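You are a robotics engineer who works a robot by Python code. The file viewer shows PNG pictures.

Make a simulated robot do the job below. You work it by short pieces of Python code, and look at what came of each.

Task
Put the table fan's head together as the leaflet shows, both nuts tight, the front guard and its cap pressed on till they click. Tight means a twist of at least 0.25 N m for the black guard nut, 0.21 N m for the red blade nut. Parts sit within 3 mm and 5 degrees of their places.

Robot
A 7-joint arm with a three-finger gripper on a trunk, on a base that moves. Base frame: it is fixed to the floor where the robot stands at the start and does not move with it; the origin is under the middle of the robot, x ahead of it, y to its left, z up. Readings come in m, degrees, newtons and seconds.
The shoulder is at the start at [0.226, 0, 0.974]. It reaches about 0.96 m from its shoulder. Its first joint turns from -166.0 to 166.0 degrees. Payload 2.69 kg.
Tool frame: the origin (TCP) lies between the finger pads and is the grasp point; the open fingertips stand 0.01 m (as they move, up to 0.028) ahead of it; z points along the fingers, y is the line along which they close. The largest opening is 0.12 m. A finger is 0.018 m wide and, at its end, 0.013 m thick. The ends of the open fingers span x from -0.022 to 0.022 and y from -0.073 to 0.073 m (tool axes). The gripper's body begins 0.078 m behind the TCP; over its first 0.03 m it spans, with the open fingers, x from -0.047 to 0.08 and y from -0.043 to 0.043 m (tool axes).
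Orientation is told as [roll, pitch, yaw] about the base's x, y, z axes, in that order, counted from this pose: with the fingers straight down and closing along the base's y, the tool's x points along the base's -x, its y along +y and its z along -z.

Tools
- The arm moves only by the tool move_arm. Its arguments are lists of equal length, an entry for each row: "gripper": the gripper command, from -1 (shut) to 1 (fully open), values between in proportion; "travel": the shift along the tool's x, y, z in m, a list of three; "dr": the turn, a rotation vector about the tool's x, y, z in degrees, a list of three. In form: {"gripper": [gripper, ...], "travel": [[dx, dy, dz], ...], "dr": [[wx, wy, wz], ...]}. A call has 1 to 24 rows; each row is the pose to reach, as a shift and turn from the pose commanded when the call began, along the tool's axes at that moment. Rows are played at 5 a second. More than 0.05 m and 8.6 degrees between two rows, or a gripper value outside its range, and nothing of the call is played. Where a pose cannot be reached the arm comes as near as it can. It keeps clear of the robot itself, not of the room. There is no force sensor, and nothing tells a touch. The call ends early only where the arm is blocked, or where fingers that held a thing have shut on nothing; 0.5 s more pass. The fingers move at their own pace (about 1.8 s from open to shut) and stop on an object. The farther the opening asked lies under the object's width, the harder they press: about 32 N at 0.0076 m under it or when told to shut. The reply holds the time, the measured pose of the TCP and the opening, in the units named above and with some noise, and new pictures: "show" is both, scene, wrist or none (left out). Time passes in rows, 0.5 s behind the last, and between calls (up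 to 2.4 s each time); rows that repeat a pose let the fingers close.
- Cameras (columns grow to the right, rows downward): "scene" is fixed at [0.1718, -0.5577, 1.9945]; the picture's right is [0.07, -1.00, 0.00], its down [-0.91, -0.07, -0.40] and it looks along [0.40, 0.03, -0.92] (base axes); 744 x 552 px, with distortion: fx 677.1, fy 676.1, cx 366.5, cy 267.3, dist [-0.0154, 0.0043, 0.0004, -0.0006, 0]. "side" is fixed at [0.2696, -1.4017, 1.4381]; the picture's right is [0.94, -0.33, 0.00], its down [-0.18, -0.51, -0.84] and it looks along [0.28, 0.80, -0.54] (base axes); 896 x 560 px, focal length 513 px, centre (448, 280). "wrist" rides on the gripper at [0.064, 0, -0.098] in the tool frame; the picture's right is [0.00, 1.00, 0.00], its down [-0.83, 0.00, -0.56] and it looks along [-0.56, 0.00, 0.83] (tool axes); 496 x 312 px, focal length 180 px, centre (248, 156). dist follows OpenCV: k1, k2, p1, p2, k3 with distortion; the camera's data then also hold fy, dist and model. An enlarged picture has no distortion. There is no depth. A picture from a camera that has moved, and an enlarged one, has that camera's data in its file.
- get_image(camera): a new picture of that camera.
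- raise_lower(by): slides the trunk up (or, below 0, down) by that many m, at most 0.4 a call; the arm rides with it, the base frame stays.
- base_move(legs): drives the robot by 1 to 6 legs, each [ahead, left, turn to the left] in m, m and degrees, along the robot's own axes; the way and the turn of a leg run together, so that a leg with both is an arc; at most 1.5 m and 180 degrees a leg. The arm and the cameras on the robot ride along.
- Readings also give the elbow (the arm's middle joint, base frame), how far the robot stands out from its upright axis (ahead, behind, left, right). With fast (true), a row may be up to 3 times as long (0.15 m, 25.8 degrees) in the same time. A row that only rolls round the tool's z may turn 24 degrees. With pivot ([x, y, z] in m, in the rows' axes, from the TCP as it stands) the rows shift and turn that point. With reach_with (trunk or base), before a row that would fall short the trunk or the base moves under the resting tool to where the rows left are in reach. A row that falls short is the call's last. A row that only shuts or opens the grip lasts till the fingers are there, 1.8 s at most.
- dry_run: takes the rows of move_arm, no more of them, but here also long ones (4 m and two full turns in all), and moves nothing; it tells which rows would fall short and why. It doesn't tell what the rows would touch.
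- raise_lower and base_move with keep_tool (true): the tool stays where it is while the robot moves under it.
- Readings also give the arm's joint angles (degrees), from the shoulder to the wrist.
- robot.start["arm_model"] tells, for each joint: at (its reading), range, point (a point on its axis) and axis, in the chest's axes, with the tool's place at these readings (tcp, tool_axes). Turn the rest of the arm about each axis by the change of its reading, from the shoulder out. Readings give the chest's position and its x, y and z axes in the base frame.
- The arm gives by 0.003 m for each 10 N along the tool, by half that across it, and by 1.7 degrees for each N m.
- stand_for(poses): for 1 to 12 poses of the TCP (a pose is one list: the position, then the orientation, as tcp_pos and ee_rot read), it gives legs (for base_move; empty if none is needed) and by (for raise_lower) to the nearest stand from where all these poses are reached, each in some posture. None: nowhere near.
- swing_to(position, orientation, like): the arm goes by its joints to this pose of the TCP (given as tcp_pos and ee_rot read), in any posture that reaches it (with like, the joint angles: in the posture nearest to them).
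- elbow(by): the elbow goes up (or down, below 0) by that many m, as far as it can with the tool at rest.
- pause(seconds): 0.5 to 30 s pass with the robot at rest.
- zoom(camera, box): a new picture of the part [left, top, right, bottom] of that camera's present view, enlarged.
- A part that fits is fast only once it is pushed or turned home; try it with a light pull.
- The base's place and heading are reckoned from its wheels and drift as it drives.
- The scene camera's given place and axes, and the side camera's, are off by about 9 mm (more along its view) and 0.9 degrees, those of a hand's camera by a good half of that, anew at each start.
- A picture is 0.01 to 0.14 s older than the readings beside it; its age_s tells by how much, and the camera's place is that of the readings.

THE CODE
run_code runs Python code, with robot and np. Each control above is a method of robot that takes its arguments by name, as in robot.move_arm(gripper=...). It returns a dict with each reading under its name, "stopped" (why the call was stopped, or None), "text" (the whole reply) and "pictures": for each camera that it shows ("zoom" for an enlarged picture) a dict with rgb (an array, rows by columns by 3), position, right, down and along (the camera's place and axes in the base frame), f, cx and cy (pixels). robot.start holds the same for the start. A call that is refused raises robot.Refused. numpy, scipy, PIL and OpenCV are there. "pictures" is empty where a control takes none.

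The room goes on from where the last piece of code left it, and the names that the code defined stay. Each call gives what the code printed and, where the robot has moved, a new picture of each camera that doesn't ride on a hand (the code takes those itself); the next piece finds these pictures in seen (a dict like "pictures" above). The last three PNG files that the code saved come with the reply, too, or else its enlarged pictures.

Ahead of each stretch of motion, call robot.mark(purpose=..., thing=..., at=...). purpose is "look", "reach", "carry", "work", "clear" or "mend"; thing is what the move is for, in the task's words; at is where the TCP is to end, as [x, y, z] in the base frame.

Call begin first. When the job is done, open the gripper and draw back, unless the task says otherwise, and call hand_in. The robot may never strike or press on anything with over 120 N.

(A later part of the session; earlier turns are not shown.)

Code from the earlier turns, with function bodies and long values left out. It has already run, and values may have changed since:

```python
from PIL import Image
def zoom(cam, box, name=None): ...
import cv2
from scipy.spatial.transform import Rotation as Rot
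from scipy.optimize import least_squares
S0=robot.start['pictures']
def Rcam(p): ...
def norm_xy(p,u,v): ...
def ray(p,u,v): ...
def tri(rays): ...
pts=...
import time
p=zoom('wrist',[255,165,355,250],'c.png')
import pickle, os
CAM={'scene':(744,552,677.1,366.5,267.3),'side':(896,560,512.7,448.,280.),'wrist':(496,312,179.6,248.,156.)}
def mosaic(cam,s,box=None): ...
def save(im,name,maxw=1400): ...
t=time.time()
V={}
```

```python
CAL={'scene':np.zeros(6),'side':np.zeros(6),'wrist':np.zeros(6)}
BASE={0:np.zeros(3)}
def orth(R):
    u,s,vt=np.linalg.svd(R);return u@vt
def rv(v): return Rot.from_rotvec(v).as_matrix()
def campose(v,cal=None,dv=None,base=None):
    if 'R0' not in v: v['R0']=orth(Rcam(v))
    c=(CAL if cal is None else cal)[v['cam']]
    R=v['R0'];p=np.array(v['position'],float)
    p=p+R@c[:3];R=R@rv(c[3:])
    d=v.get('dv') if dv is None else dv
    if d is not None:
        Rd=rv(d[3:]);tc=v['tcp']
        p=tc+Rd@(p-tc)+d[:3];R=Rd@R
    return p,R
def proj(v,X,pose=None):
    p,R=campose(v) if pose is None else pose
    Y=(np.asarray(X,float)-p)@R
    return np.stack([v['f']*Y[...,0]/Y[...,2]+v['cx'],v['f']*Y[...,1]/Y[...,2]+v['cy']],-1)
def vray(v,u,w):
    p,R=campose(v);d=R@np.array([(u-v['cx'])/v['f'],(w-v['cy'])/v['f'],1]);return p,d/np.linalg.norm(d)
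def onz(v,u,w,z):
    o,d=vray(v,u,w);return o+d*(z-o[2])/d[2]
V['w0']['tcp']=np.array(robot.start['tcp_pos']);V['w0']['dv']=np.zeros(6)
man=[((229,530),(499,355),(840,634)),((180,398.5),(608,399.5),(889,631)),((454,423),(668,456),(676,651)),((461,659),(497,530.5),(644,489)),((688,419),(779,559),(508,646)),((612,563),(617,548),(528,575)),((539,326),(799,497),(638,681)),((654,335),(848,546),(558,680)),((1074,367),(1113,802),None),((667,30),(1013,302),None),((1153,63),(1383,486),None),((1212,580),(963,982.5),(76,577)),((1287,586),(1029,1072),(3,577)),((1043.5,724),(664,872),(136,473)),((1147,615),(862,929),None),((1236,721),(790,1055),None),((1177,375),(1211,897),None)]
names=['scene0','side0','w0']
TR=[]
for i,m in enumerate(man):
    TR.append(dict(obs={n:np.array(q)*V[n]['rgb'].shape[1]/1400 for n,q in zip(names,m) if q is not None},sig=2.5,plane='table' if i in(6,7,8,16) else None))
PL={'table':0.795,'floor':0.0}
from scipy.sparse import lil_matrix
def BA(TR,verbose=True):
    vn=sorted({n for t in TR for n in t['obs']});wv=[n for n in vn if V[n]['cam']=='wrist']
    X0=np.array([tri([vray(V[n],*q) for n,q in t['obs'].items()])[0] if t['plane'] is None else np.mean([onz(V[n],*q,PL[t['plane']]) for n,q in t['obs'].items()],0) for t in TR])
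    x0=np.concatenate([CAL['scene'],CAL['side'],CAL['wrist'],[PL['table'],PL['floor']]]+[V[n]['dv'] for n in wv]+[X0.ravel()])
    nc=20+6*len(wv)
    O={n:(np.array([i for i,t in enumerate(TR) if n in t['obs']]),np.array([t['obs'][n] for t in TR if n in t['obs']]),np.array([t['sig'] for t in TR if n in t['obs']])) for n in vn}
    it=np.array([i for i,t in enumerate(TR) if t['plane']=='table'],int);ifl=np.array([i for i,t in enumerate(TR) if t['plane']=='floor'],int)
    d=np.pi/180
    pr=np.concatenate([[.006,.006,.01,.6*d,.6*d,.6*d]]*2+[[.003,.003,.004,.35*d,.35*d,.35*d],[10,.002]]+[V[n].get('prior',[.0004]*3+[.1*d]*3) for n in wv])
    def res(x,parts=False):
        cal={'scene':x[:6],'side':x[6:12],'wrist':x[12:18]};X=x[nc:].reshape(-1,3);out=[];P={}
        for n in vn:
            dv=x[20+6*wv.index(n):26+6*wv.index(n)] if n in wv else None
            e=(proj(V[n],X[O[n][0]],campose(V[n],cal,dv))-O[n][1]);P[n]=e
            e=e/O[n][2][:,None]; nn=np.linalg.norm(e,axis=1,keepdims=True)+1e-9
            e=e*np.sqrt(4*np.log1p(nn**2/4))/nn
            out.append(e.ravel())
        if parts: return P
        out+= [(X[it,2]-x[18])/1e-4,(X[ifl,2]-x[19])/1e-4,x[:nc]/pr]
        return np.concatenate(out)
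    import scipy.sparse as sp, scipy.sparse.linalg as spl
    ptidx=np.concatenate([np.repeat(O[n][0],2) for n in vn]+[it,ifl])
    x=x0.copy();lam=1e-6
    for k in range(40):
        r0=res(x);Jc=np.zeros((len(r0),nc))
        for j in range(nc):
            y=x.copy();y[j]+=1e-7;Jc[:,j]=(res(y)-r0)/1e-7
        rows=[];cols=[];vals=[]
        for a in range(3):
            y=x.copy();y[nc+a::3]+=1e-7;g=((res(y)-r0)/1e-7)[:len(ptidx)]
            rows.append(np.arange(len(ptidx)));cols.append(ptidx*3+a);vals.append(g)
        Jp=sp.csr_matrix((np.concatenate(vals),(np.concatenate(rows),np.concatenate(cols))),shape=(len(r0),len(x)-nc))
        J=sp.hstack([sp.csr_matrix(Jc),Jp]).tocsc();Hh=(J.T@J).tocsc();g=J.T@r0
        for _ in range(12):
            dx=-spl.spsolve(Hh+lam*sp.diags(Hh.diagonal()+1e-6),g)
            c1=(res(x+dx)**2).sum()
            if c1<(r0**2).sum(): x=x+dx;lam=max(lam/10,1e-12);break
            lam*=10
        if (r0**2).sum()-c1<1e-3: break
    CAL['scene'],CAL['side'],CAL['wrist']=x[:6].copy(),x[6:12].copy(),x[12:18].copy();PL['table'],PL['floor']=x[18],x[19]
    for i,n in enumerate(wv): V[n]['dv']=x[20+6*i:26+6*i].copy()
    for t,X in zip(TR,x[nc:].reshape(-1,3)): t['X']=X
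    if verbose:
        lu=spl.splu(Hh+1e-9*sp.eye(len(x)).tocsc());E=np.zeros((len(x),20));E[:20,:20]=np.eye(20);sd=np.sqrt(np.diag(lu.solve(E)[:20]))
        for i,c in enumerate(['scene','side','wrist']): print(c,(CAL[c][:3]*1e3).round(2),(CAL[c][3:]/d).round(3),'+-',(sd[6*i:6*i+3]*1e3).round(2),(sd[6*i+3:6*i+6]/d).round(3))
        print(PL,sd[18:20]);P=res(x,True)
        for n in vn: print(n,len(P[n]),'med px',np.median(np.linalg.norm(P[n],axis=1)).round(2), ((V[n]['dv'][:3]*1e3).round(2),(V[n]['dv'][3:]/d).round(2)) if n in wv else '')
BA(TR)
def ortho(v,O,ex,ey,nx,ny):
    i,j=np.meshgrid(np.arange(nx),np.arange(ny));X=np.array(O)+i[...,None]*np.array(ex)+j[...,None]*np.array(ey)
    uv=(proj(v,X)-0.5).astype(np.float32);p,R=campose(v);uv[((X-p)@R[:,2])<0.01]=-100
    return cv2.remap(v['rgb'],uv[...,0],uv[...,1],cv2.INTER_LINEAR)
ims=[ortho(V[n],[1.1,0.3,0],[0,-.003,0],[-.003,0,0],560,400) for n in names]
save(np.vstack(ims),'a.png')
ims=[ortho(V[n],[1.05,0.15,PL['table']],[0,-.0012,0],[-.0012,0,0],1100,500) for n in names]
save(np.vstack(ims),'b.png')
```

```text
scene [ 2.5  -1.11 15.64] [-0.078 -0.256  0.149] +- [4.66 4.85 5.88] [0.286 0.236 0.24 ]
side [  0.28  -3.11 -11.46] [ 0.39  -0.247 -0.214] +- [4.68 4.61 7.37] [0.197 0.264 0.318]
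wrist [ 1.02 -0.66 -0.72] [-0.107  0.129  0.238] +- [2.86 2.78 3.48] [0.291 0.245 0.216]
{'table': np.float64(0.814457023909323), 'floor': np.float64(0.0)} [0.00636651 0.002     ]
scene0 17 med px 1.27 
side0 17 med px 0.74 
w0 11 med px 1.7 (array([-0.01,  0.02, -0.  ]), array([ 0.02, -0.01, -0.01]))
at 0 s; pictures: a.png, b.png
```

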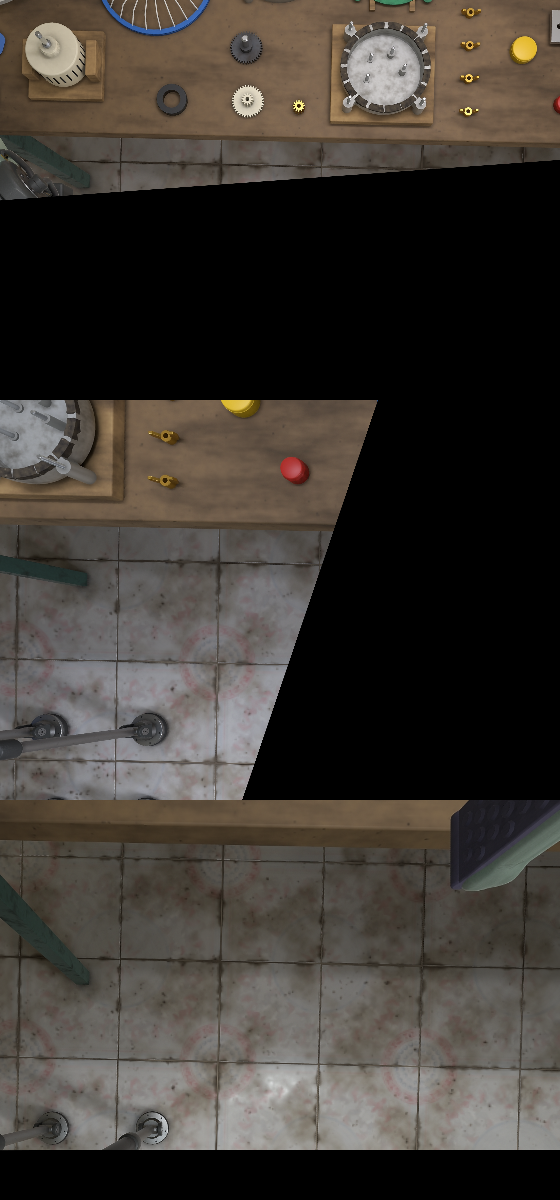

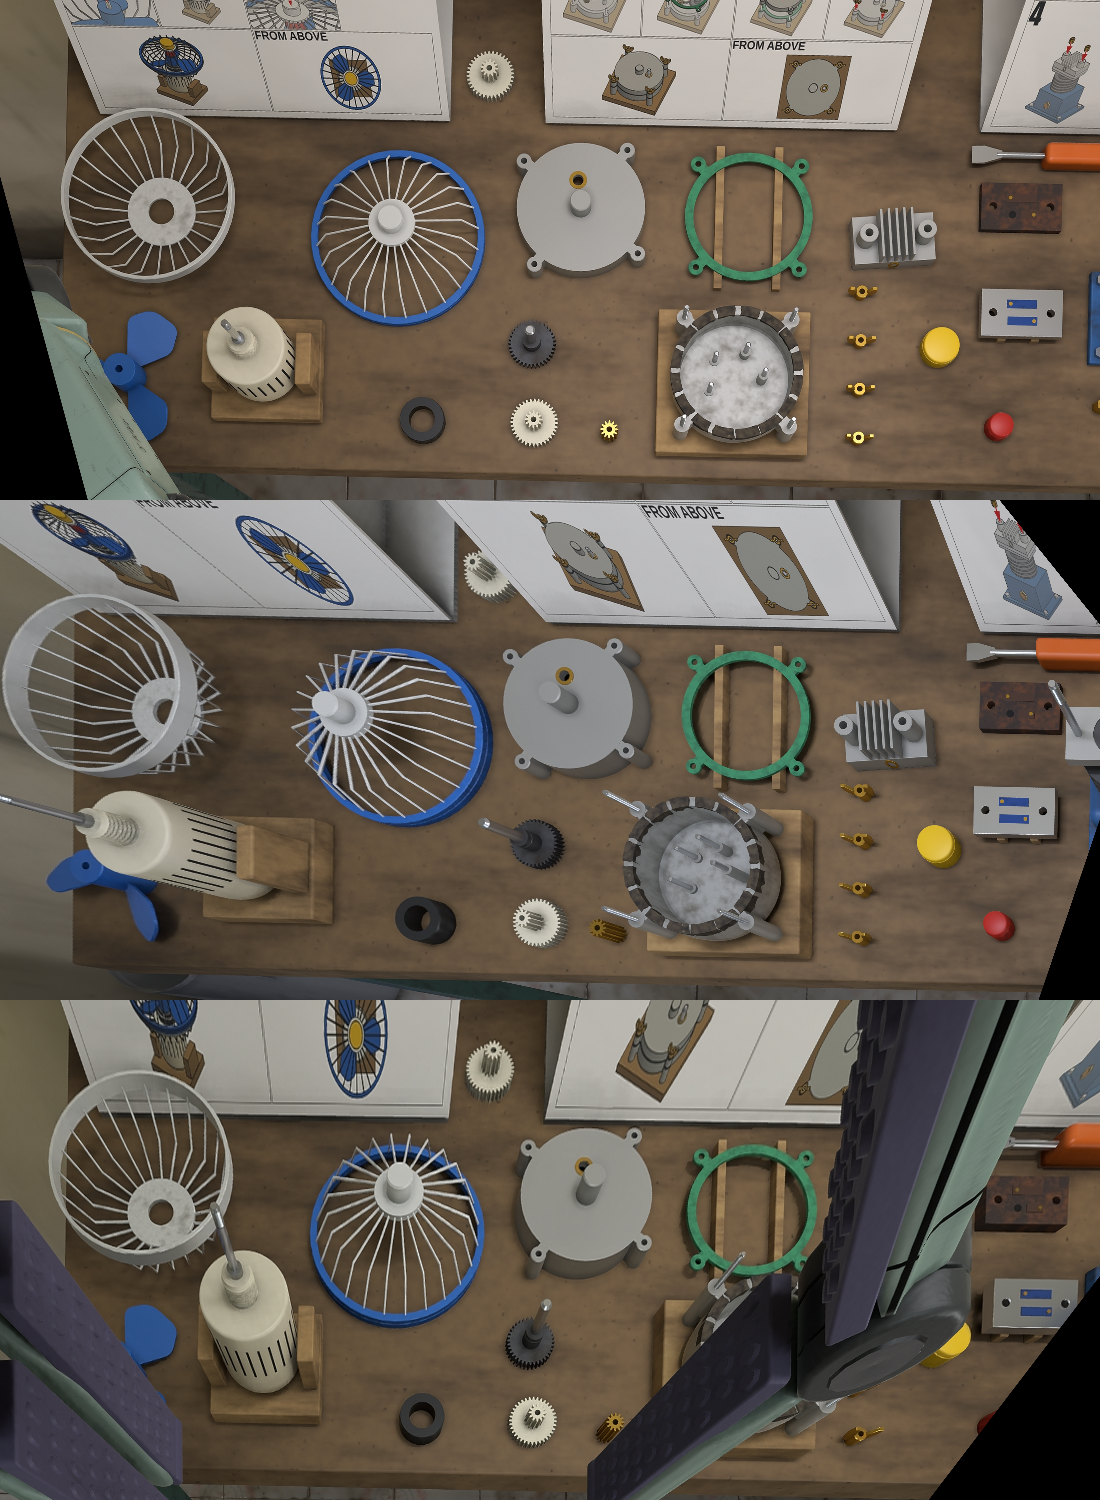

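```python
V['scene0f']=mosaic('scene',3,[60,350,744,552])
V['side0f']=mosaic('side',3,[0,280,520,560])
def hp(im,s1=0.8,s2=6):
    g=np.log(cv2.cvtColor(im,cv2.COLOR_RGB2GRAY).astype(np.float32)+10)
    return cv2.GaussianBlur(g,(0,0),s1)-cv2.GaussianBlur(g,(0,0),s2)
def subpix(c):
    j,i=np.unravel_index(c.argmax(),c.shape)
    if j in(0,c.shape[0]-1) or i in(0,c.shape[1]-1): return None
    g=np.array([c[j,i+1]-c[j,i-1],c[j+1,i]-c[j-1,i]])/2
    Hh=np.array([[c[j,i+1]+c[j,i-1]-2*c[j,i],(c[j+1,i+1]+c[j-1,i-1]-c[j+1,i-1]-c[j-1,i+1])/4],[0,c[j+1,i]+c[j-1,i]-2*c[j,i]]]);Hh[1,0]=Hh[0,1]
    ev=np.linalg.eigvalsh(-Hh)
    if ev[0]<0.15*ev[1] or ev[0]<=0: return None
    d=-np.linalg.solve(Hh,g)
    return np.array([i,j])+d,c[j,i]
def planetracks(vs,O,ex,ey,nx,ny,plane,step=40,h=20,sr=10,thr=0.7,sig=1.0,maskf=None,s1=0.8):
    O,ex,ey=map(np.array,(O,ex,ey))
    raw={n:ortho(V[n],O,ex,ey,nx,ny) for n in vs};I={n:hp(raw[n],s1) for n in vs}
    ok={n:cv2.erode(((raw[n].sum(2)>0)&(maskf(raw[n]) if maskf else True)).astype(np.uint8),np.ones((2*h+9,2*h+9),np.uint8)) for n in vs}
    T=[]
    for j in range(h+sr,ny-h-sr-1,step):
        for i in range(h+sr,nx-h-sr-1,step):
            cand=[n for n in vs if ok[n][j,i]]
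            best={}
            for a in cand[:3]:
                t=I[a][j-h:j+h+1,i-h:i+h+1];obs={a:proj(V[a],O+i*ex+j*ey)}
                for b in cand:
                    if b==a or (V[b]['cam']==V[a]['cam']!='wrist'): continue
                    s=subpix(cv2.matchTemplate(I[b][j-h-sr:j+h+sr+1,i-h-sr:i+h+sr+1],t,cv2.TM_CCOEFF_NORMED))
                    if s and s[1]>thr: obs[b]=proj(V[b],O+(i+s[0][0]-sr)*ex+(j+s[0][1]-sr)*ey)
                if len(obs)>len(best): best=obs
            if len(best)>1: T.append(dict(obs=best,sig=sig,plane=plane))
    return T
def woodmask(im):
    f=cv2.GaussianBlur(im,(0,0),1.2).astype(np.float32)+1
    return (f[...,0]/f[...,2]>1.2)&(f[...,0]/f[...,2]<2.4)&(f[...,0]>f[...,1]*1.08)&(f[...,0]<f[...,1]*1.5)&(f[...,0]<175)
TM=TR
for t in TM: t['plane']=None
TF=planetracks(['w0','scene0f','side0f'],[1.1,0.9,0],[0,-.002,0],[-.002,0,0],1150,620,'floor',step=45,sr=18,thr=0.75)
print(len(TF));BA(TM+TF)
PL['table']=TM[6]['X'][2]-0.002
TT=planetracks(['scene0','w0','side0'],[1.05,0.1,PL['table']],[0,-.0007,0],[-.0007,0,0],1850,830,'table',step=25,h=16,sr=12,thr=0.7,maskf=woodmask,s1=1.3)
print(len(TT));BA(TM+TF+TT)
for t in TM: print(t['X'].round(4))
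```

```text
65
scene [ 5.63  3.86 17.61] [ 0.018 -0.521  0.195] +- [3.16 3.16 4.82] [0.145 0.156 0.211]
side [-0.23 -4.33 -8.7 ] [ 0.261 -0.34   0.119] +- [4.13 2.62 5.  ] [0.098 0.199 0.162]
wrist [ 1.48  0.76 -1.29] [0.384 0.315 0.29 ] +- [2.6  2.55 3.21] [0.174 0.186 0.205]
{'table': np.float64(7.247029496232581e-47), 'floor': np.float64(-0.00023049486488256125)} [9.99999950e+00 1.95651497e-03]
scene0 17 med px 1.38 
scene0f 33 med px 0.16 
side0 17 med px 0.77 
side0f 50 med px 0.15 
w0 75 med px 0.13 (array([0.  , 0.03, 0.02]), array([ 0.03,  0.03, -0.01]))
466
scene [ 6.5   0.52 19.21] [-0.089 -0.604  0.257] +- [2.61 2.65 4.63] [0.022 0.091 0.202]
side [-0.48 -5.34 -7.05] [ 0.264 -0.331  0.189] +- [4.01 2.28 4.66] [0.012 0.186 0.118]
wrist [ 1.39 -0.09 -1.7 ] [0.348 0.386 0.382] +- [2.56 2.49 3.15] [0.098 0.148 0.195]
{'table': np.float64(0.8033757191208567), 'floor': np.float64(-0.00025982370426760355)} [0.002031   0.00195464]
scene0 481 med px 0.14 
scene0f 33 med px 0.09 
side0 370 med px 0.14 
side0f 50 med px 0.11 
w0 387 med px 0.14 (array([-0.01,  0.02,  0.01]), array([ 0.04,  0.03, -0.01]))
[ 0.6053 -0.1677  0.9478]
[ 0.7993 -0.0363  0.8073]
[ 0.764  -0.3232  0.8586]
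[ 0.5458 -0.3525  0.8162]
[ 0.7948 -0.5418  0.8374]
[ 0.6372 -0.4833  0.8491]
[ 0.9078 -0.3841  0.8089]
[ 0.9047 -0.5011  0.8082]
[ 0.8941 -0.9208  0.8094]
[ 1.0559 -0.5038  1.0683]
[ 1.0444 -0.9249  1.0696]
[ 0.671  -1.0318  0.818 ]
[ 0.6656 -1.1029  0.8242]
[ 0.5239 -0.8744  0.8139]
[ 0.632  -0.971   0.8179]
[ 0.5374 -1.0415  0.818 ]
[ 0.8926 -1.0223  0.8081]
at 0 s; pictures: 111_zoom.png, 112_zoom.png, 113_zoom.png
```

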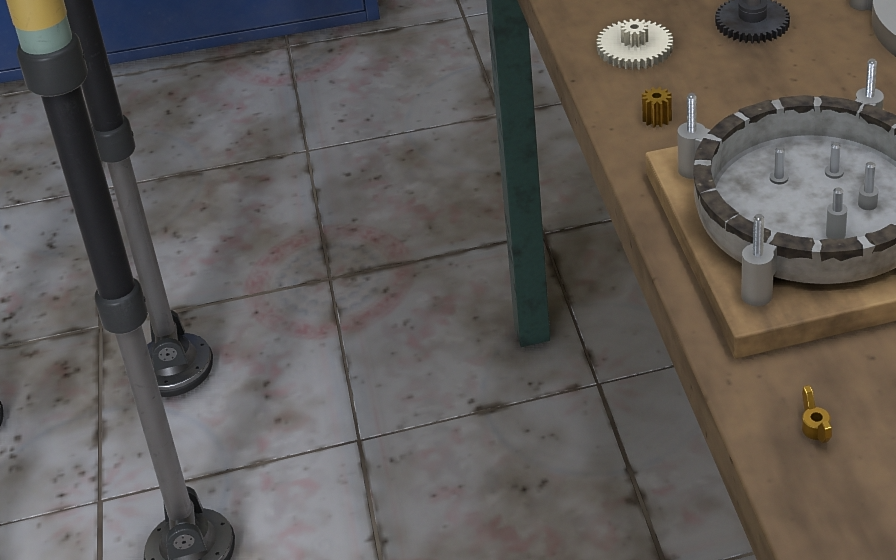

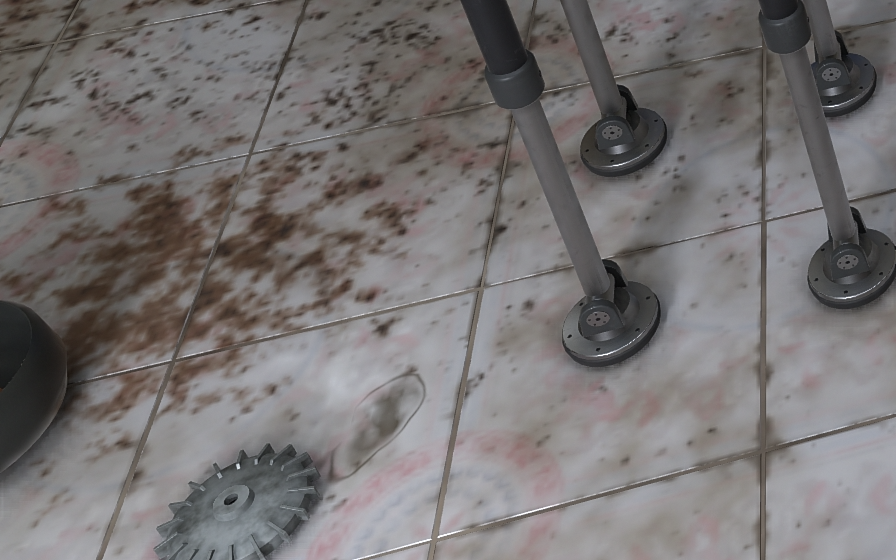

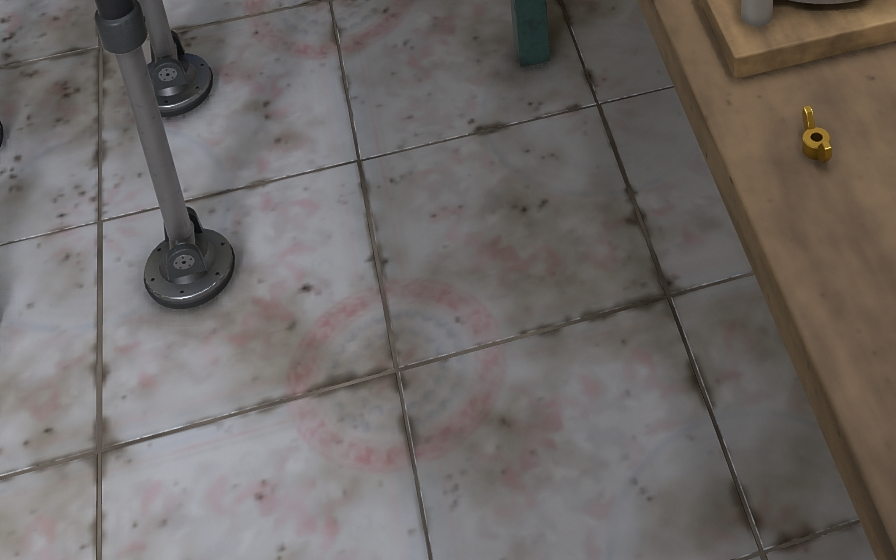

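```python
from scipy.ndimage import map_coordinates
def circ(c,r,th,tilt=(0,0),dz=0):
    P=np.stack([r*np.cos(th),r*np.sin(th),0*th+dz],-1)
    return P@rv([tilt[0],tilt[1],0]).T+np.array(c)
def arc(v,c,kind,n=120):
    p,R=campose(v);a=np.arctan2(p[1]-c[1],p[0]-c[0])
    if kind=='all': return np.linspace(0,2*np.pi,n,endpoint=False)
    if kind=='near': return a+np.linspace(-1.4,1.4,n//2)
    if kind=='far': return a+np.pi+np.linspace(-1.4,1.4,n//2)
    return a+np.radians(np.linspace(kind[0],kind[1],n//2))
def snap(v,uv,nrm,w):
    if 'fl' not in v: v['fl']=cv2.GaussianBlur(np.sqrt(v['rgb'].astype(np.float32))*16,(0,0),0.7)
    s=np.arange(-w-1,w+1.01,0.25);P=(uv[:,None]+s[None,:,None]*nrm[:,None]-0.5).astype(np.float32)
    I=cv2.remap(v['fl'],P[...,0],P[...,1],cv2.INTER_CUBIC)
    g=np.linalg.norm(I[:,6:]-I[:,:-6],axis=2);ss=s[3:-3]
    k=(g*np.exp(-0.5*(ss/(w*0.8))**2)).argmax(1);ii=np.arange(len(k))
    for _ in range(4):
        k=np.clip(k,1,len(ss)-2);k=k+np.stack([g[ii,k-1],g[ii,k],g[ii,k+1]]).argmax(0)-1
    k=np.clip(k,2,len(ss)-3);a,b,c=g[ii,k-2],g[ii,k],g[ii,k+2]
    off=ss[k]+0.5*np.clip(0.5*(a-c)/np.minimum(a-2*b+c,-1e-6),-1,1)
    H,W=v['rgb'].shape[:2]
    ok=(b>3)&(np.abs(off)<w)&(uv[:,0]>w+2)&(uv[:,0]<W-w-2)&(uv[:,1]>w+2)&(uv[:,1]<H-w-2)
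    return uv+off[:,None]*nrm,ok
def fitrev(vs,P,C,free,ws=(8,4,2.5,2),show=None,pad=25,verbose=True,excl=None):
    # P: params dict (x,y,z,tx,ty, radii and heights); C: list of (rname,hname,kind)
    P=dict(P);P.setdefault('tx',0.);P.setdefault('ty',0.);P['0']=0.
    def pts(P,cc,th): return circ([P['x'],P['y'],P['z']],P[cc[0]],th,(P['tx'],P['ty']),P[cc[1]])
    for w in ws:
        D=[]
        for n in vs:
            v=V[n]
            for cc in C:
                if len(cc)>3 and n not in cc[3]: continue
                th=arc(v,[P['x'],P['y']],cc[2]);uv=proj(v,pts(P,cc,th));t=proj(v,pts(P,cc,th+1e-3))-uv
                nr=np.stack([t[:,1],-t[:,0]],1);nr/=np.linalg.norm(nr,axis=1,keepdims=True)
                q,ok=snap(v,uv,nr,w)
                if excl: ok&=~excl(n,q)
                D.append((n,cc,th[ok],q[ok],nr[ok],campose(v)))
        def res(x):
            Q=dict(P);Q.update(zip(free,x))
            return np.concatenate([((proj(V[n],pts(Q,cc,th),ps)-q)*nr).sum(1) for n,cc,th,q,nr,ps in D])
        if free:
            s=least_squares(res,[P[k] for k in free],loss='cauchy',f_scale=w/5,x_scale=1e-3);P.update(zip(free,s.x))
    e=res([P[k] for k in free])
    if verbose: print({k:(round(float(np.degrees(P[k])),2) if k in('tx','ty') else round(float(P[k])*1e3,2)) for k in P if k!='0'},'n',len(e),'med',np.median(np.abs(e)).round(2))
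    if show:
        ims=[]
        for n in vs:
            v=V[n];al=[proj(v,pts(P,cc,arc(v,[P['x'],P['y']],cc[2],90))) for cc in C];A=np.vstack(al);H,W=v['rgb'].shape[:2]
            l,t=np.maximum(A.min(0)-pad,0).astype(int);r_,b=np.minimum(A.max(0)+pad,[W,H]).astype(int)
            if r_<=l or b<=t: continue
            sz=min(900,1500//len(vs));k=sz/max(r_-l,b-t);im=cv2.resize(v['rgb'][t:b,l:r_],None,fx=k,fy=k,interpolation=cv2.INTER_CUBIC)
            for a in A: cv2.circle(im,tuple(np.round(((a-[l,t])*k-0.5)*16).astype(int).tolist()),14,(255,0,255),-1,cv2.LINE_AA,4)
            o=np.zeros((sz+2,sz+2,3),np.uint8);o[:im.shape[0],:im.shape[1]]=im;ims.append(o)
        save(np.hstack(ims),show,1600)
    return P
G={}
G['rear']=fitrev(names,dict(x=.7993,y=-.0363,z=PL['table'],rh=.0148,rp=.04,hp=.003,ro=.098,ri=.094,ht=.05,hb=.04),[('rh','hp','all'),('rp','hp','far')],['x','y','rh','rp','hp'])
v=V['scene0'];k=2.0114
for z in (.84,.85,.86): print(z,onz(v,64*k,395*k,z),onz(v,273*k,372*k,z),onz(v,170*k,292*k,z))
CR=[('rh','hp','all'),('rp','hp','far'),('ro','ht','all'),('ri','ht','all'),('ro','hb','near'),('ri','hb','far')]
G['rear']=fitrev(names,G['rear'],CR,['x','y','rh','rp','hp','ro','ri','ht','hb'],show='a.png')
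CB=[('ro','h','all'),('ri','h','all'),('ro','0','near')]
G['black']=fitrev(names,dict(x=.5458,y=-.3525,z=PL['table'],ro=.027,ri=.0145,h=.012),CB,['x','y','ro','ri','h'],show='b.png')
CF=[('rb','hb','all'),('rb','hp','near'),('rp','hp','all'),('ro','hr','far'),('ro','0','near'),('ri','hr','all')]
G['front']=fitrev(names,dict(x=.764,y=-.3232,z=PL['table'],rb=.014,hb=.055,rp=.027,hp=.042,ro=.103,ri=.095,hr=.008),CF,['x','y','rb','hb','rp','hp','ro','ri','hr'],show='c.png')
```

```text
{'x': 799.77, 'y': -36.11, 'z': 803.38, 'rh': 15.48, 'rp': 40.77, 'hp': 3.07, 'ro': 98.0, 'ri': 94.0, 'ht': 50.0, 'hb': 40.0, 'tx': 0.0, 'ty': 0.0} n 509 med 0.12
0.84 [0.77932634 0.06306286 0.84      ] [ 0.818414   -0.13513768  0.84      ] [ 0.90294009 -0.01436181  0.84      ]
0.85 [0.77404951 0.05754944 0.85      ] [ 0.8127933  -0.13890745  0.85      ] [ 0.89657578 -0.01919409  0.85      ]
0.86 [0.76877268 0.05203602 0.86      ] [ 0.8071726  -0.14267722  0.86      ] [ 0.89021148 -0.02402638  0.86      ]
{'x': 799.7, 'y': -36.17, 'z': 803.38, 'rh': 15.46, 'rp': 40.78, 'hp': 3.13, 'ro': 96.57, 'ri': 95.6, 'ht': 44.37, 'hb': 43.7, 'tx': 0.0, 'ty': 0.0} n 1389 med 0.38
{'x': 545.68, 'y': -352.81, 'z': 803.38, 'ro': 26.18, 'ri': 15.59, 'h': 12.96, 'tx': 0.0, 'ty': 0.0} n 888 med 0.18
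{'x': 765.39, 'y': -322.96, 'z': 803.38, 'rb': 14.09, 'hb': 54.1, 'rp': 27.11, 'hp': 43.23, 'ro': 103.87, 'ri': 96.01, 'hr': 9.12, 'tx': 0.0, 'ty': 0.0} n 1515 med 0.16
at 0 s; pictures: a.png, b.png, c.png
```

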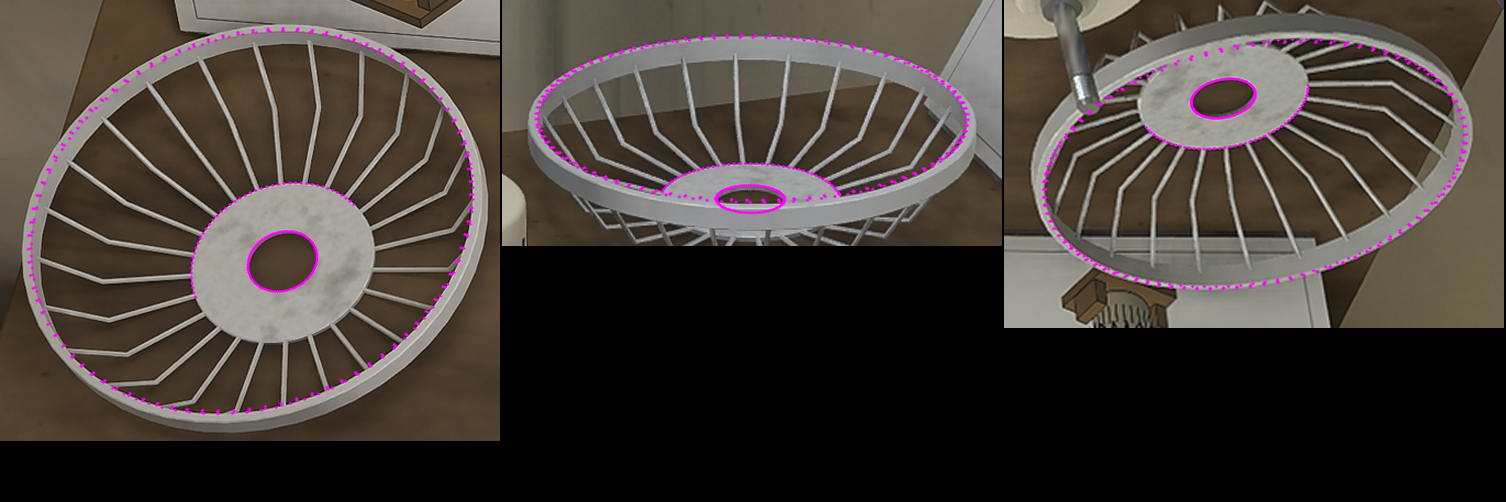

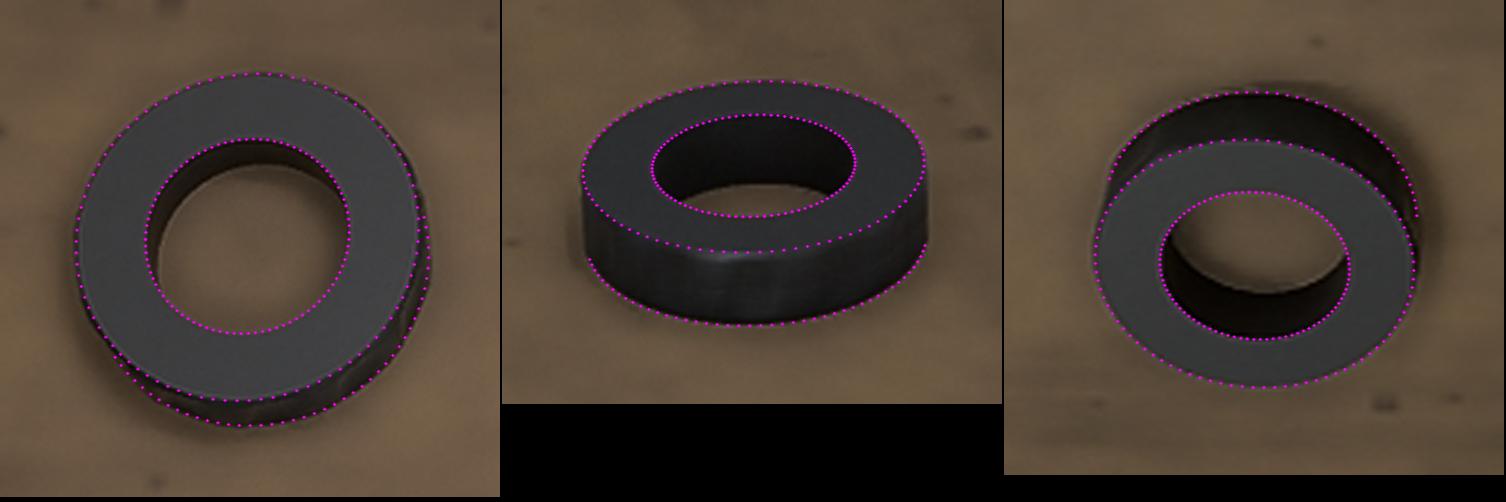

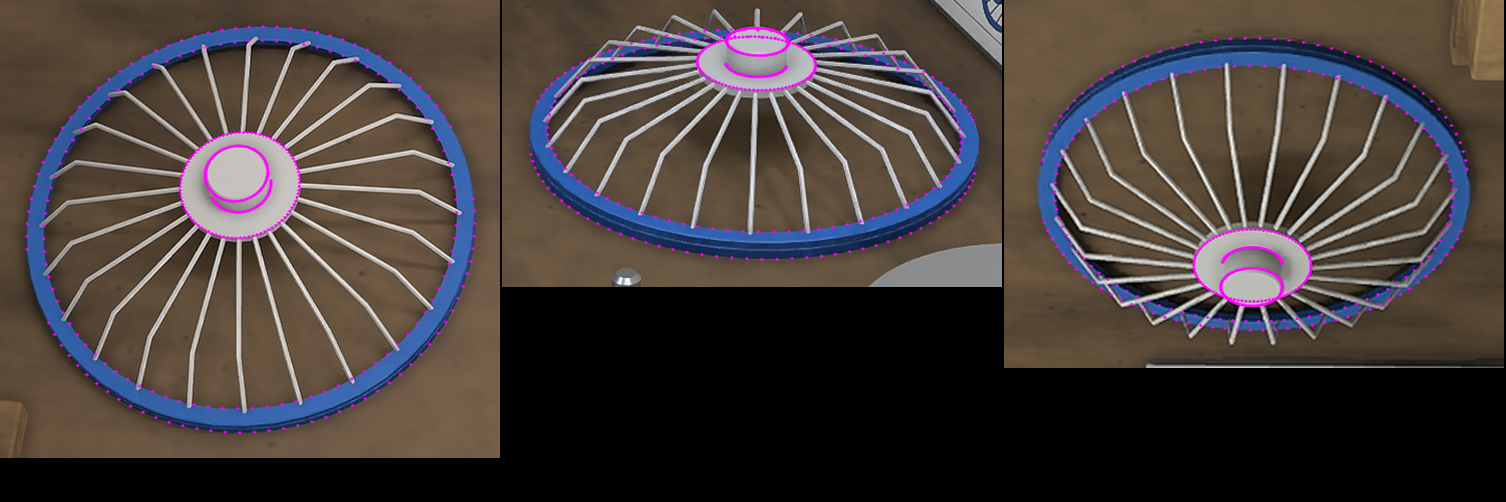

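```python
G['rear'].update(ro=.100,ri=.0968,ht=.043,hb=.033)
G['rear']=fitrev(names,G['rear'],CR,['x','y','rh','rp','hp','ro','ri','ht','hb'],ws=(3,2,2),show='a.png')
# motor: heights along the axis from the side view
def axis_z(v,xy,u,w):
    o,d=vray(v,u,w);s=((np.array(xy)-o[:2])@d[:2])/(d[:2]@d[:2]);return o+s*d
V['sm']=mosaic('side',6,[370,170,480,250]);V['cm']=mosaic('scene',6,[110,240,234,332])
Image.fromarray(V['sm']['rgb']).resize((1320,960),Image.LANCZOS).save('b.png')
CM=[('rs','hs','all'),('rc','hc','near'),('rc','hb','near'),('rb','hb','all'),('rb','hm','near')]
k=896/110
for nm,w in [('shaft',87),('thr',115),('collar',192),('boss',205),('motor',245)]: print(nm,axis_z(V['sm'],[.6053,-.1677],(360+436/7.467-370)*6,w/7.467*6))
```

```text
{'x': 799.8, 'y': -36.07, 'z': 803.38, 'rh': 15.49, 'rp': 40.77, 'hp': 3.03, 'ro': 100.16, 'ri': 96.13, 'ht': 42.48, 'hb': 32.34, 'tx': 0.0, 'ty': 0.0} n 1533 med 0.18
shaft [ 0.60663354 -0.16806509  0.94928641]
thr [ 0.60626648 -0.16796429  0.93886503]
collar [ 0.60524106 -0.16768394  0.90976163]
boss [ 0.60506558 -0.16763614  0.90478261]
motor [ 0.6045213  -0.16748824  0.88934165]
at 0 s; pictures: a.png, b.png
```

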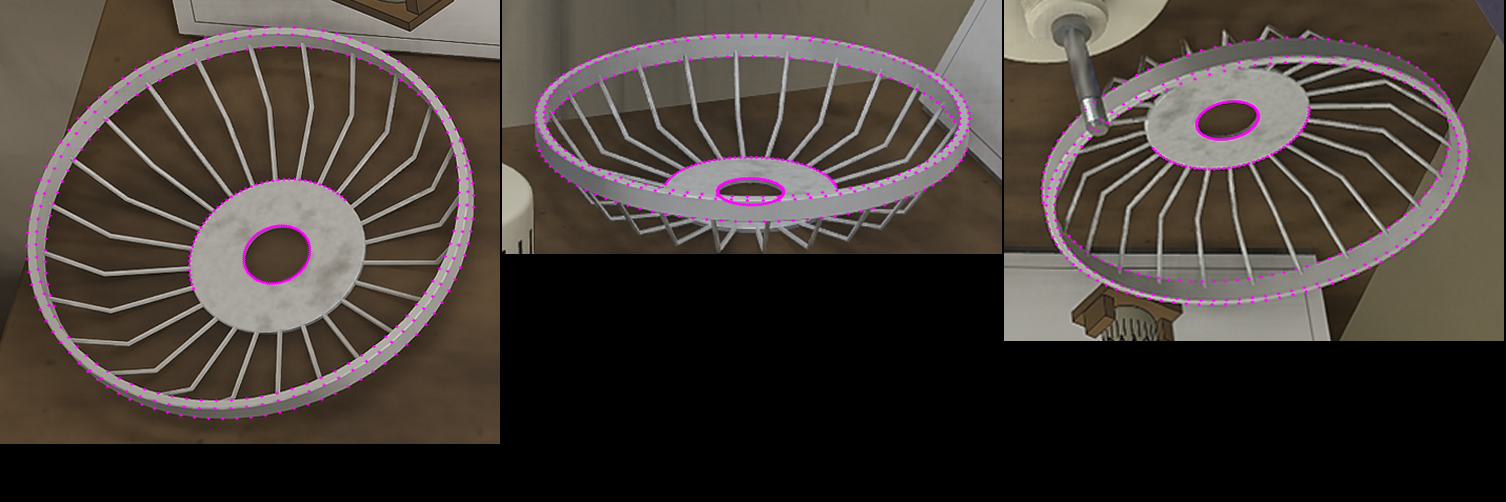

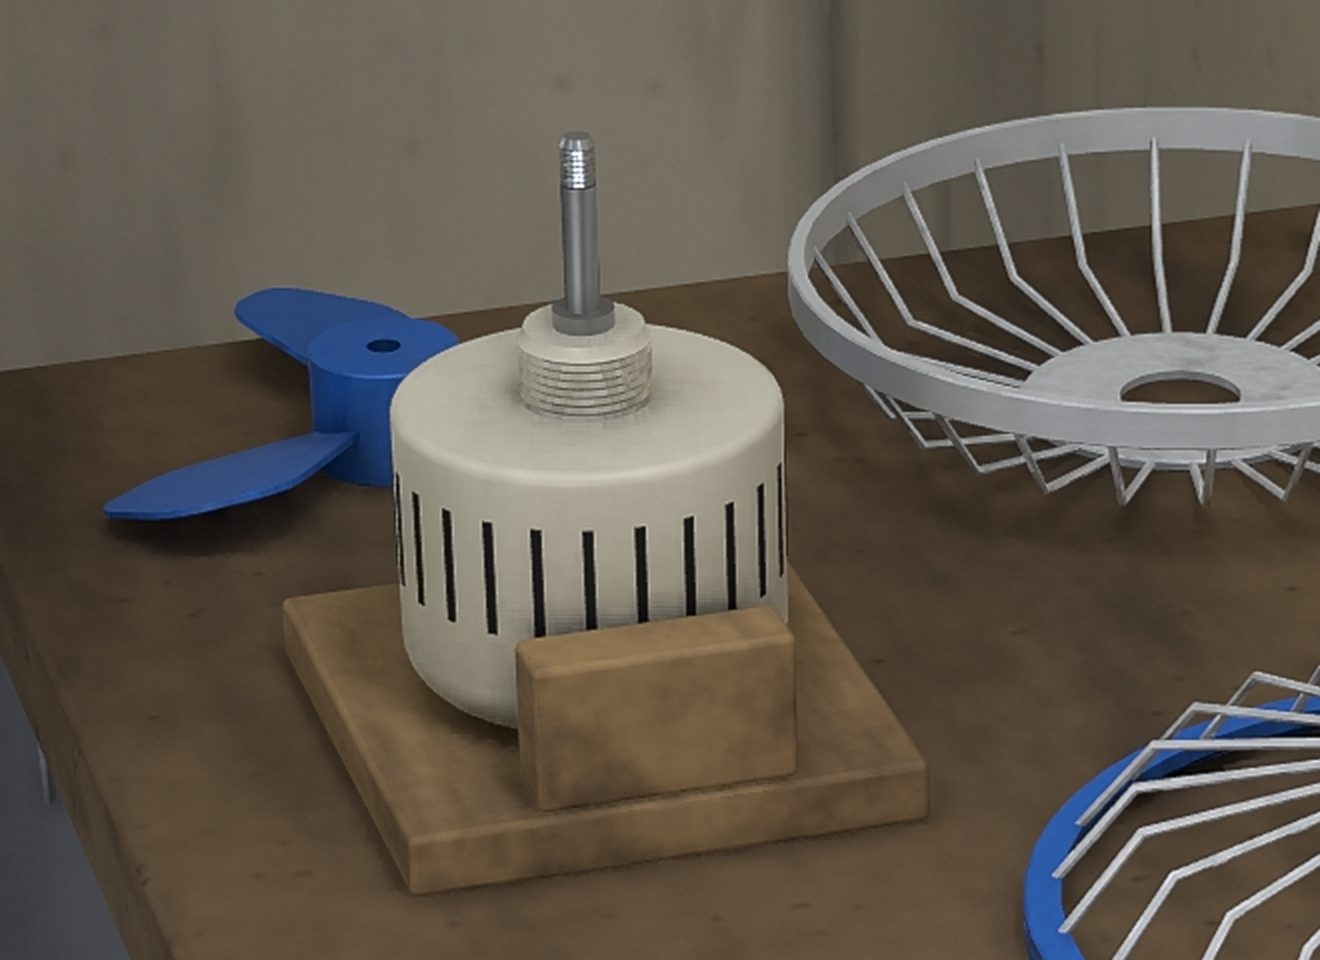

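```python
T=PL['table']
for nm,u,w in [('shaft',576,136),('thr',578,183),('collar',583,309),('boss',584,326),('motor',586,390)]: print(nm,axis_z(V['sm'],[.6053,-.1677],u/2,w/2)-[0,0,T])
G['motor']=fitrev(['sm','cm','w0'],dict(x=.6056,y=-.1677,z=T,rs=.0029,hs=.1448,rc=.007,hc=.1035,rb=.0135,hb=.0995,rt=.015,hm=.083),[('rs','hs','all'),('rc','hc','near'),('rc','hb','near'),('rb','hb','all'),('rt','hm','near')],['x','y','hs','rs','rc','hc','rb','hb','hm'],ws=(3,2,2),show='a.png',pad=15)
print(tri([vray(V['sm'],382/2,345/2),vray(V['scene0'],83.5*2.0114,573*2.0114)]))
X=tri([vray(V['sm'],382/2,345/2),vray(V['scene0'],83.5*2.0114,573*2.0114)])[0]
CBL=[('ro','h','all'),('ri','h','all'),('ro','0','near')]
G['blade']=fitrev(['sm','scene0'],dict(x=X[0],y=X[1],z=T,ro=.019,ri=.0043,h=X[2]-T),CBL,['x','y','ro','ri','h'],ws=(3,2,2),show='b.png',pad=15)
CC=[('ro','h','far'),('ro','0','near')]
G['red']=fitrev(['side0','scene0'],dict(x=.5374,y=-1.0415,z=T,ro=.016,h=.015),CC,['x','y','ro','h'],show='t1.png',pad=15)
G['yellow']=fitrev(['side0','scene0'],dict(x=.632,y=-.971,z=T,ro=.022,h=.014),CC,['x','y','ro','h'],show='t2.png',pad=15)
save(np.vstack([np.array(Image.open('t1.png')),np.array(Image.open('t2.png'))]),'c.png',1000);os.remove('t1.png');os.remove('t2.png')
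```

```text
shaft [ 0.60567726 -0.16780297  0.14682127]
thr [ 0.60571324 -0.1678128   0.13592905]
collar [ 0.60573375 -0.16781841  0.10626389]
boss [ 0.60580637 -0.16783827  0.10220607]
motor [ 0.60570094 -0.16780944  0.08682723]
{'x': 605.87, 'y': -167.17, 'z': 803.38, 'rs': 3.78, 'hs': 144.59, 'rc': 7.04, 'hc': 102.49, 'rb': 15.04, 'hb': 99.43, 'rt': 15.0, 'hm': 82.26, 'tx': 0.0, 'ty': 0.0} n 1031 med 0.32
(array([0.59965804, 0.0020793 , 0.83370125]), [np.float64(9.657807783229817e-05), np.float64(9.657807783227481e-05)])
{'x': 599.92, 'y': 1.8, 'z': 803.38, 'ro': 18.88, 'ri': 4.26, 'h': 30.03, 'tx': 0.0, 'ty': 0.0} n 523 med 0.22
{'x': 537.48, 'y': -1042.92, 'z': 803.38, 'ro': 15.22, 'h': 13.5, 'tx': 0.0, 'ty': 0.0} n 237 med 0.31
{'x': 632.24, 'y': -971.95, 'z': 803.38, 'ro': 21.58, 'h': 14.62, 'tx': 0.0, 'ty': 0.0} n 239 med 0.26
at 0 s; pictures: a.png, b.png, c.png
```

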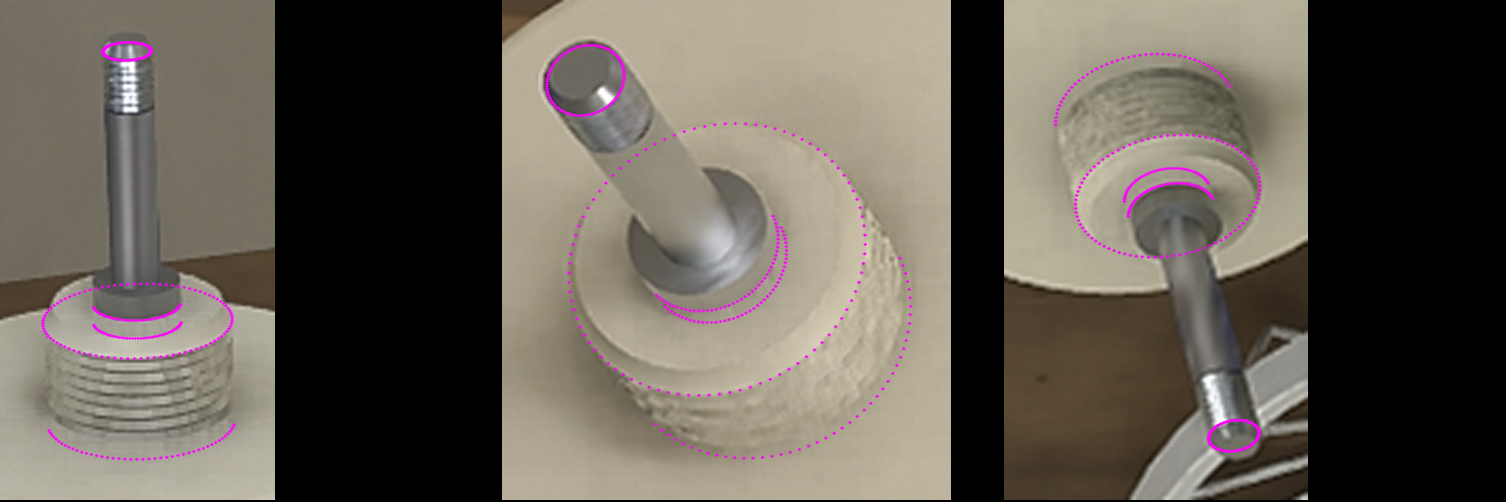

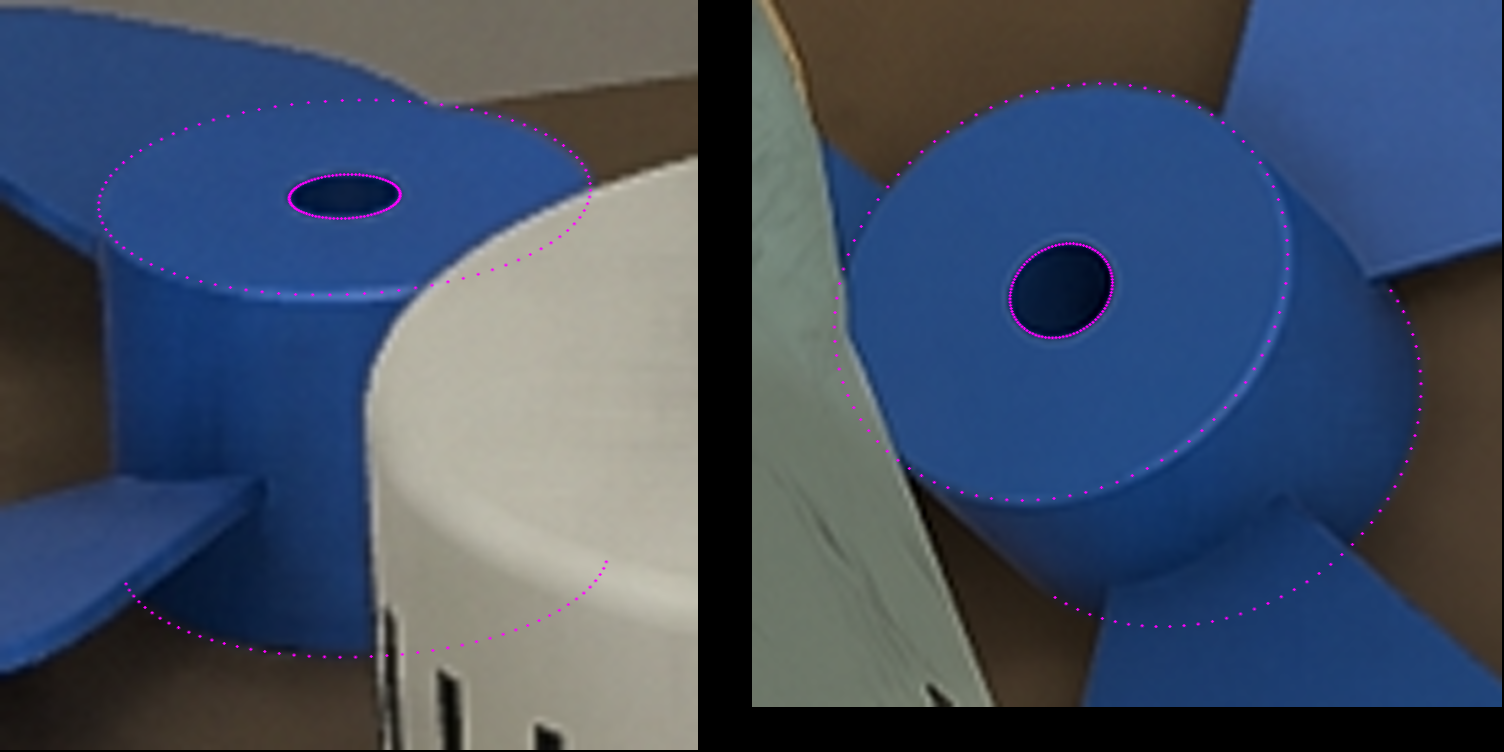

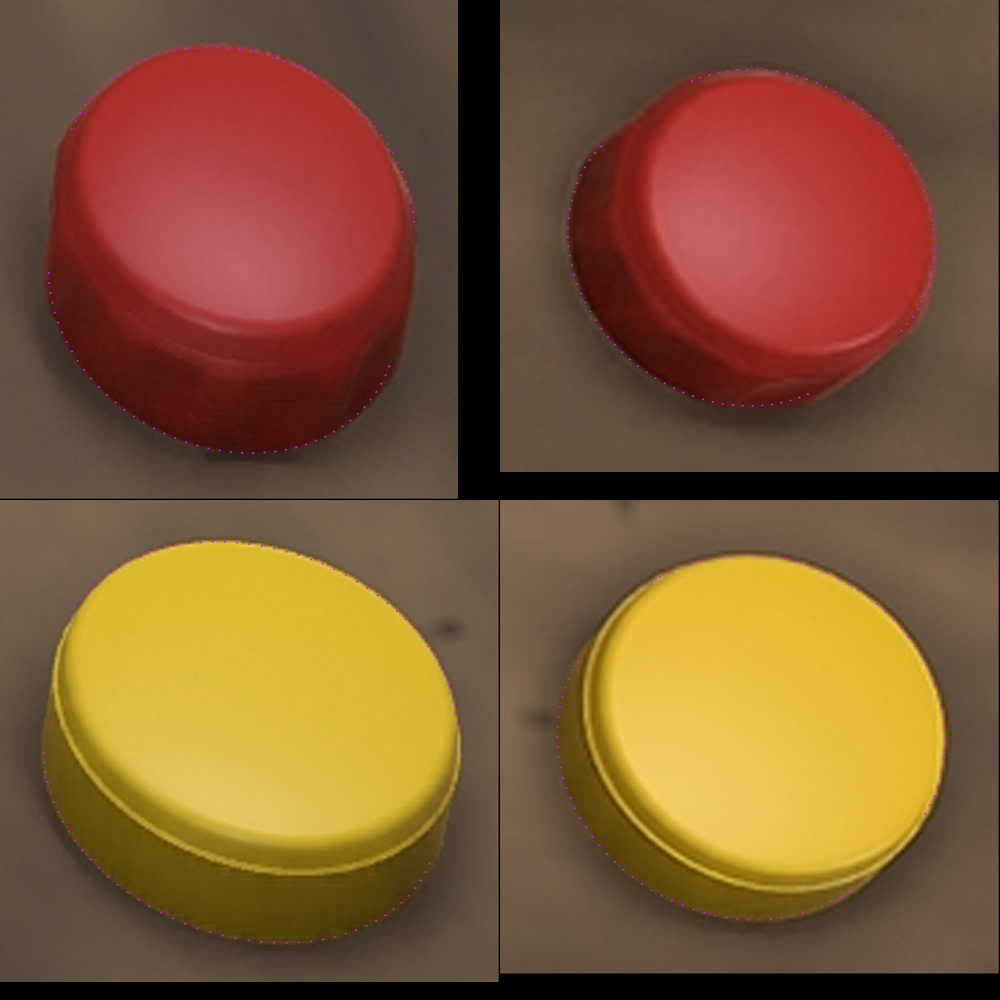

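```python
R0T=np.diag([-1.,1,-1])
def Rtool(e): return Rot.from_euler('xyz',e,degrees=True).as_matrix()@R0T
def eul(R): return Rot.from_matrix(R@R0T).as_euler('xyz',degrees=True)
V['gs0']=mosaic('side',6,[205,60,325,150]);V['gc0']=mosaic('scene',6,[115,415,235,505])
def up(v,name,k=2,box=None):
    im=v['rgb'] if isinstance(v,dict) else v
    if box is not None: im=im[box[1]:box[3],box[0]:box[2]]
    Image.fromarray(im).resize((int(im.shape[1]*k),int(im.shape[0]*k)),Image.LANCZOS).save(name)
up(V['gs0'],'a.png');up(V['gc0'],'b.png')
# wires of the rear guard: overlay
P=G['rear'];v=V['scene0'];c=np.array([P['x'],P['y'],T])
k=744/130;y0=195-552/k/2
def z2m(u,w): return ((60+u/744*134.8-2.4)-40)*4,(145+w/552*100)*4
for u,w in [(404,213),(436,212),(461,219),(519,321),(295,302),(409,412)]:
    X=onz(v,*z2m(u,w),T+.002)-c;print(np.hypot(*X[:2]),np.degrees(np.arctan2(X[1],X[0])))
im=ortho(v,c+[.115,.115,.034],[0,-.00025,0],[-.00025,0,0],920,920)
for a in range(0,360,15):
    cv2.circle(im,(int(460-384*np.sin(np.radians(a))),int(460-384*np.cos(np.radians(a)))),3,(255,0,255),-1)
save(im,'c.png')
```

```text
0.04068421404912907 12.53208084051359
0.04100505029330412 -3.8286109114203746
0.040585834215127924 -17.864950781690297
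0.04206350765891237 -92.2008397526028
0.040223928187086595 89.1363577963812
0.041877705034301604 -165.69145113319505
at 0 s; pictures: a.png, b.png, c.png
```

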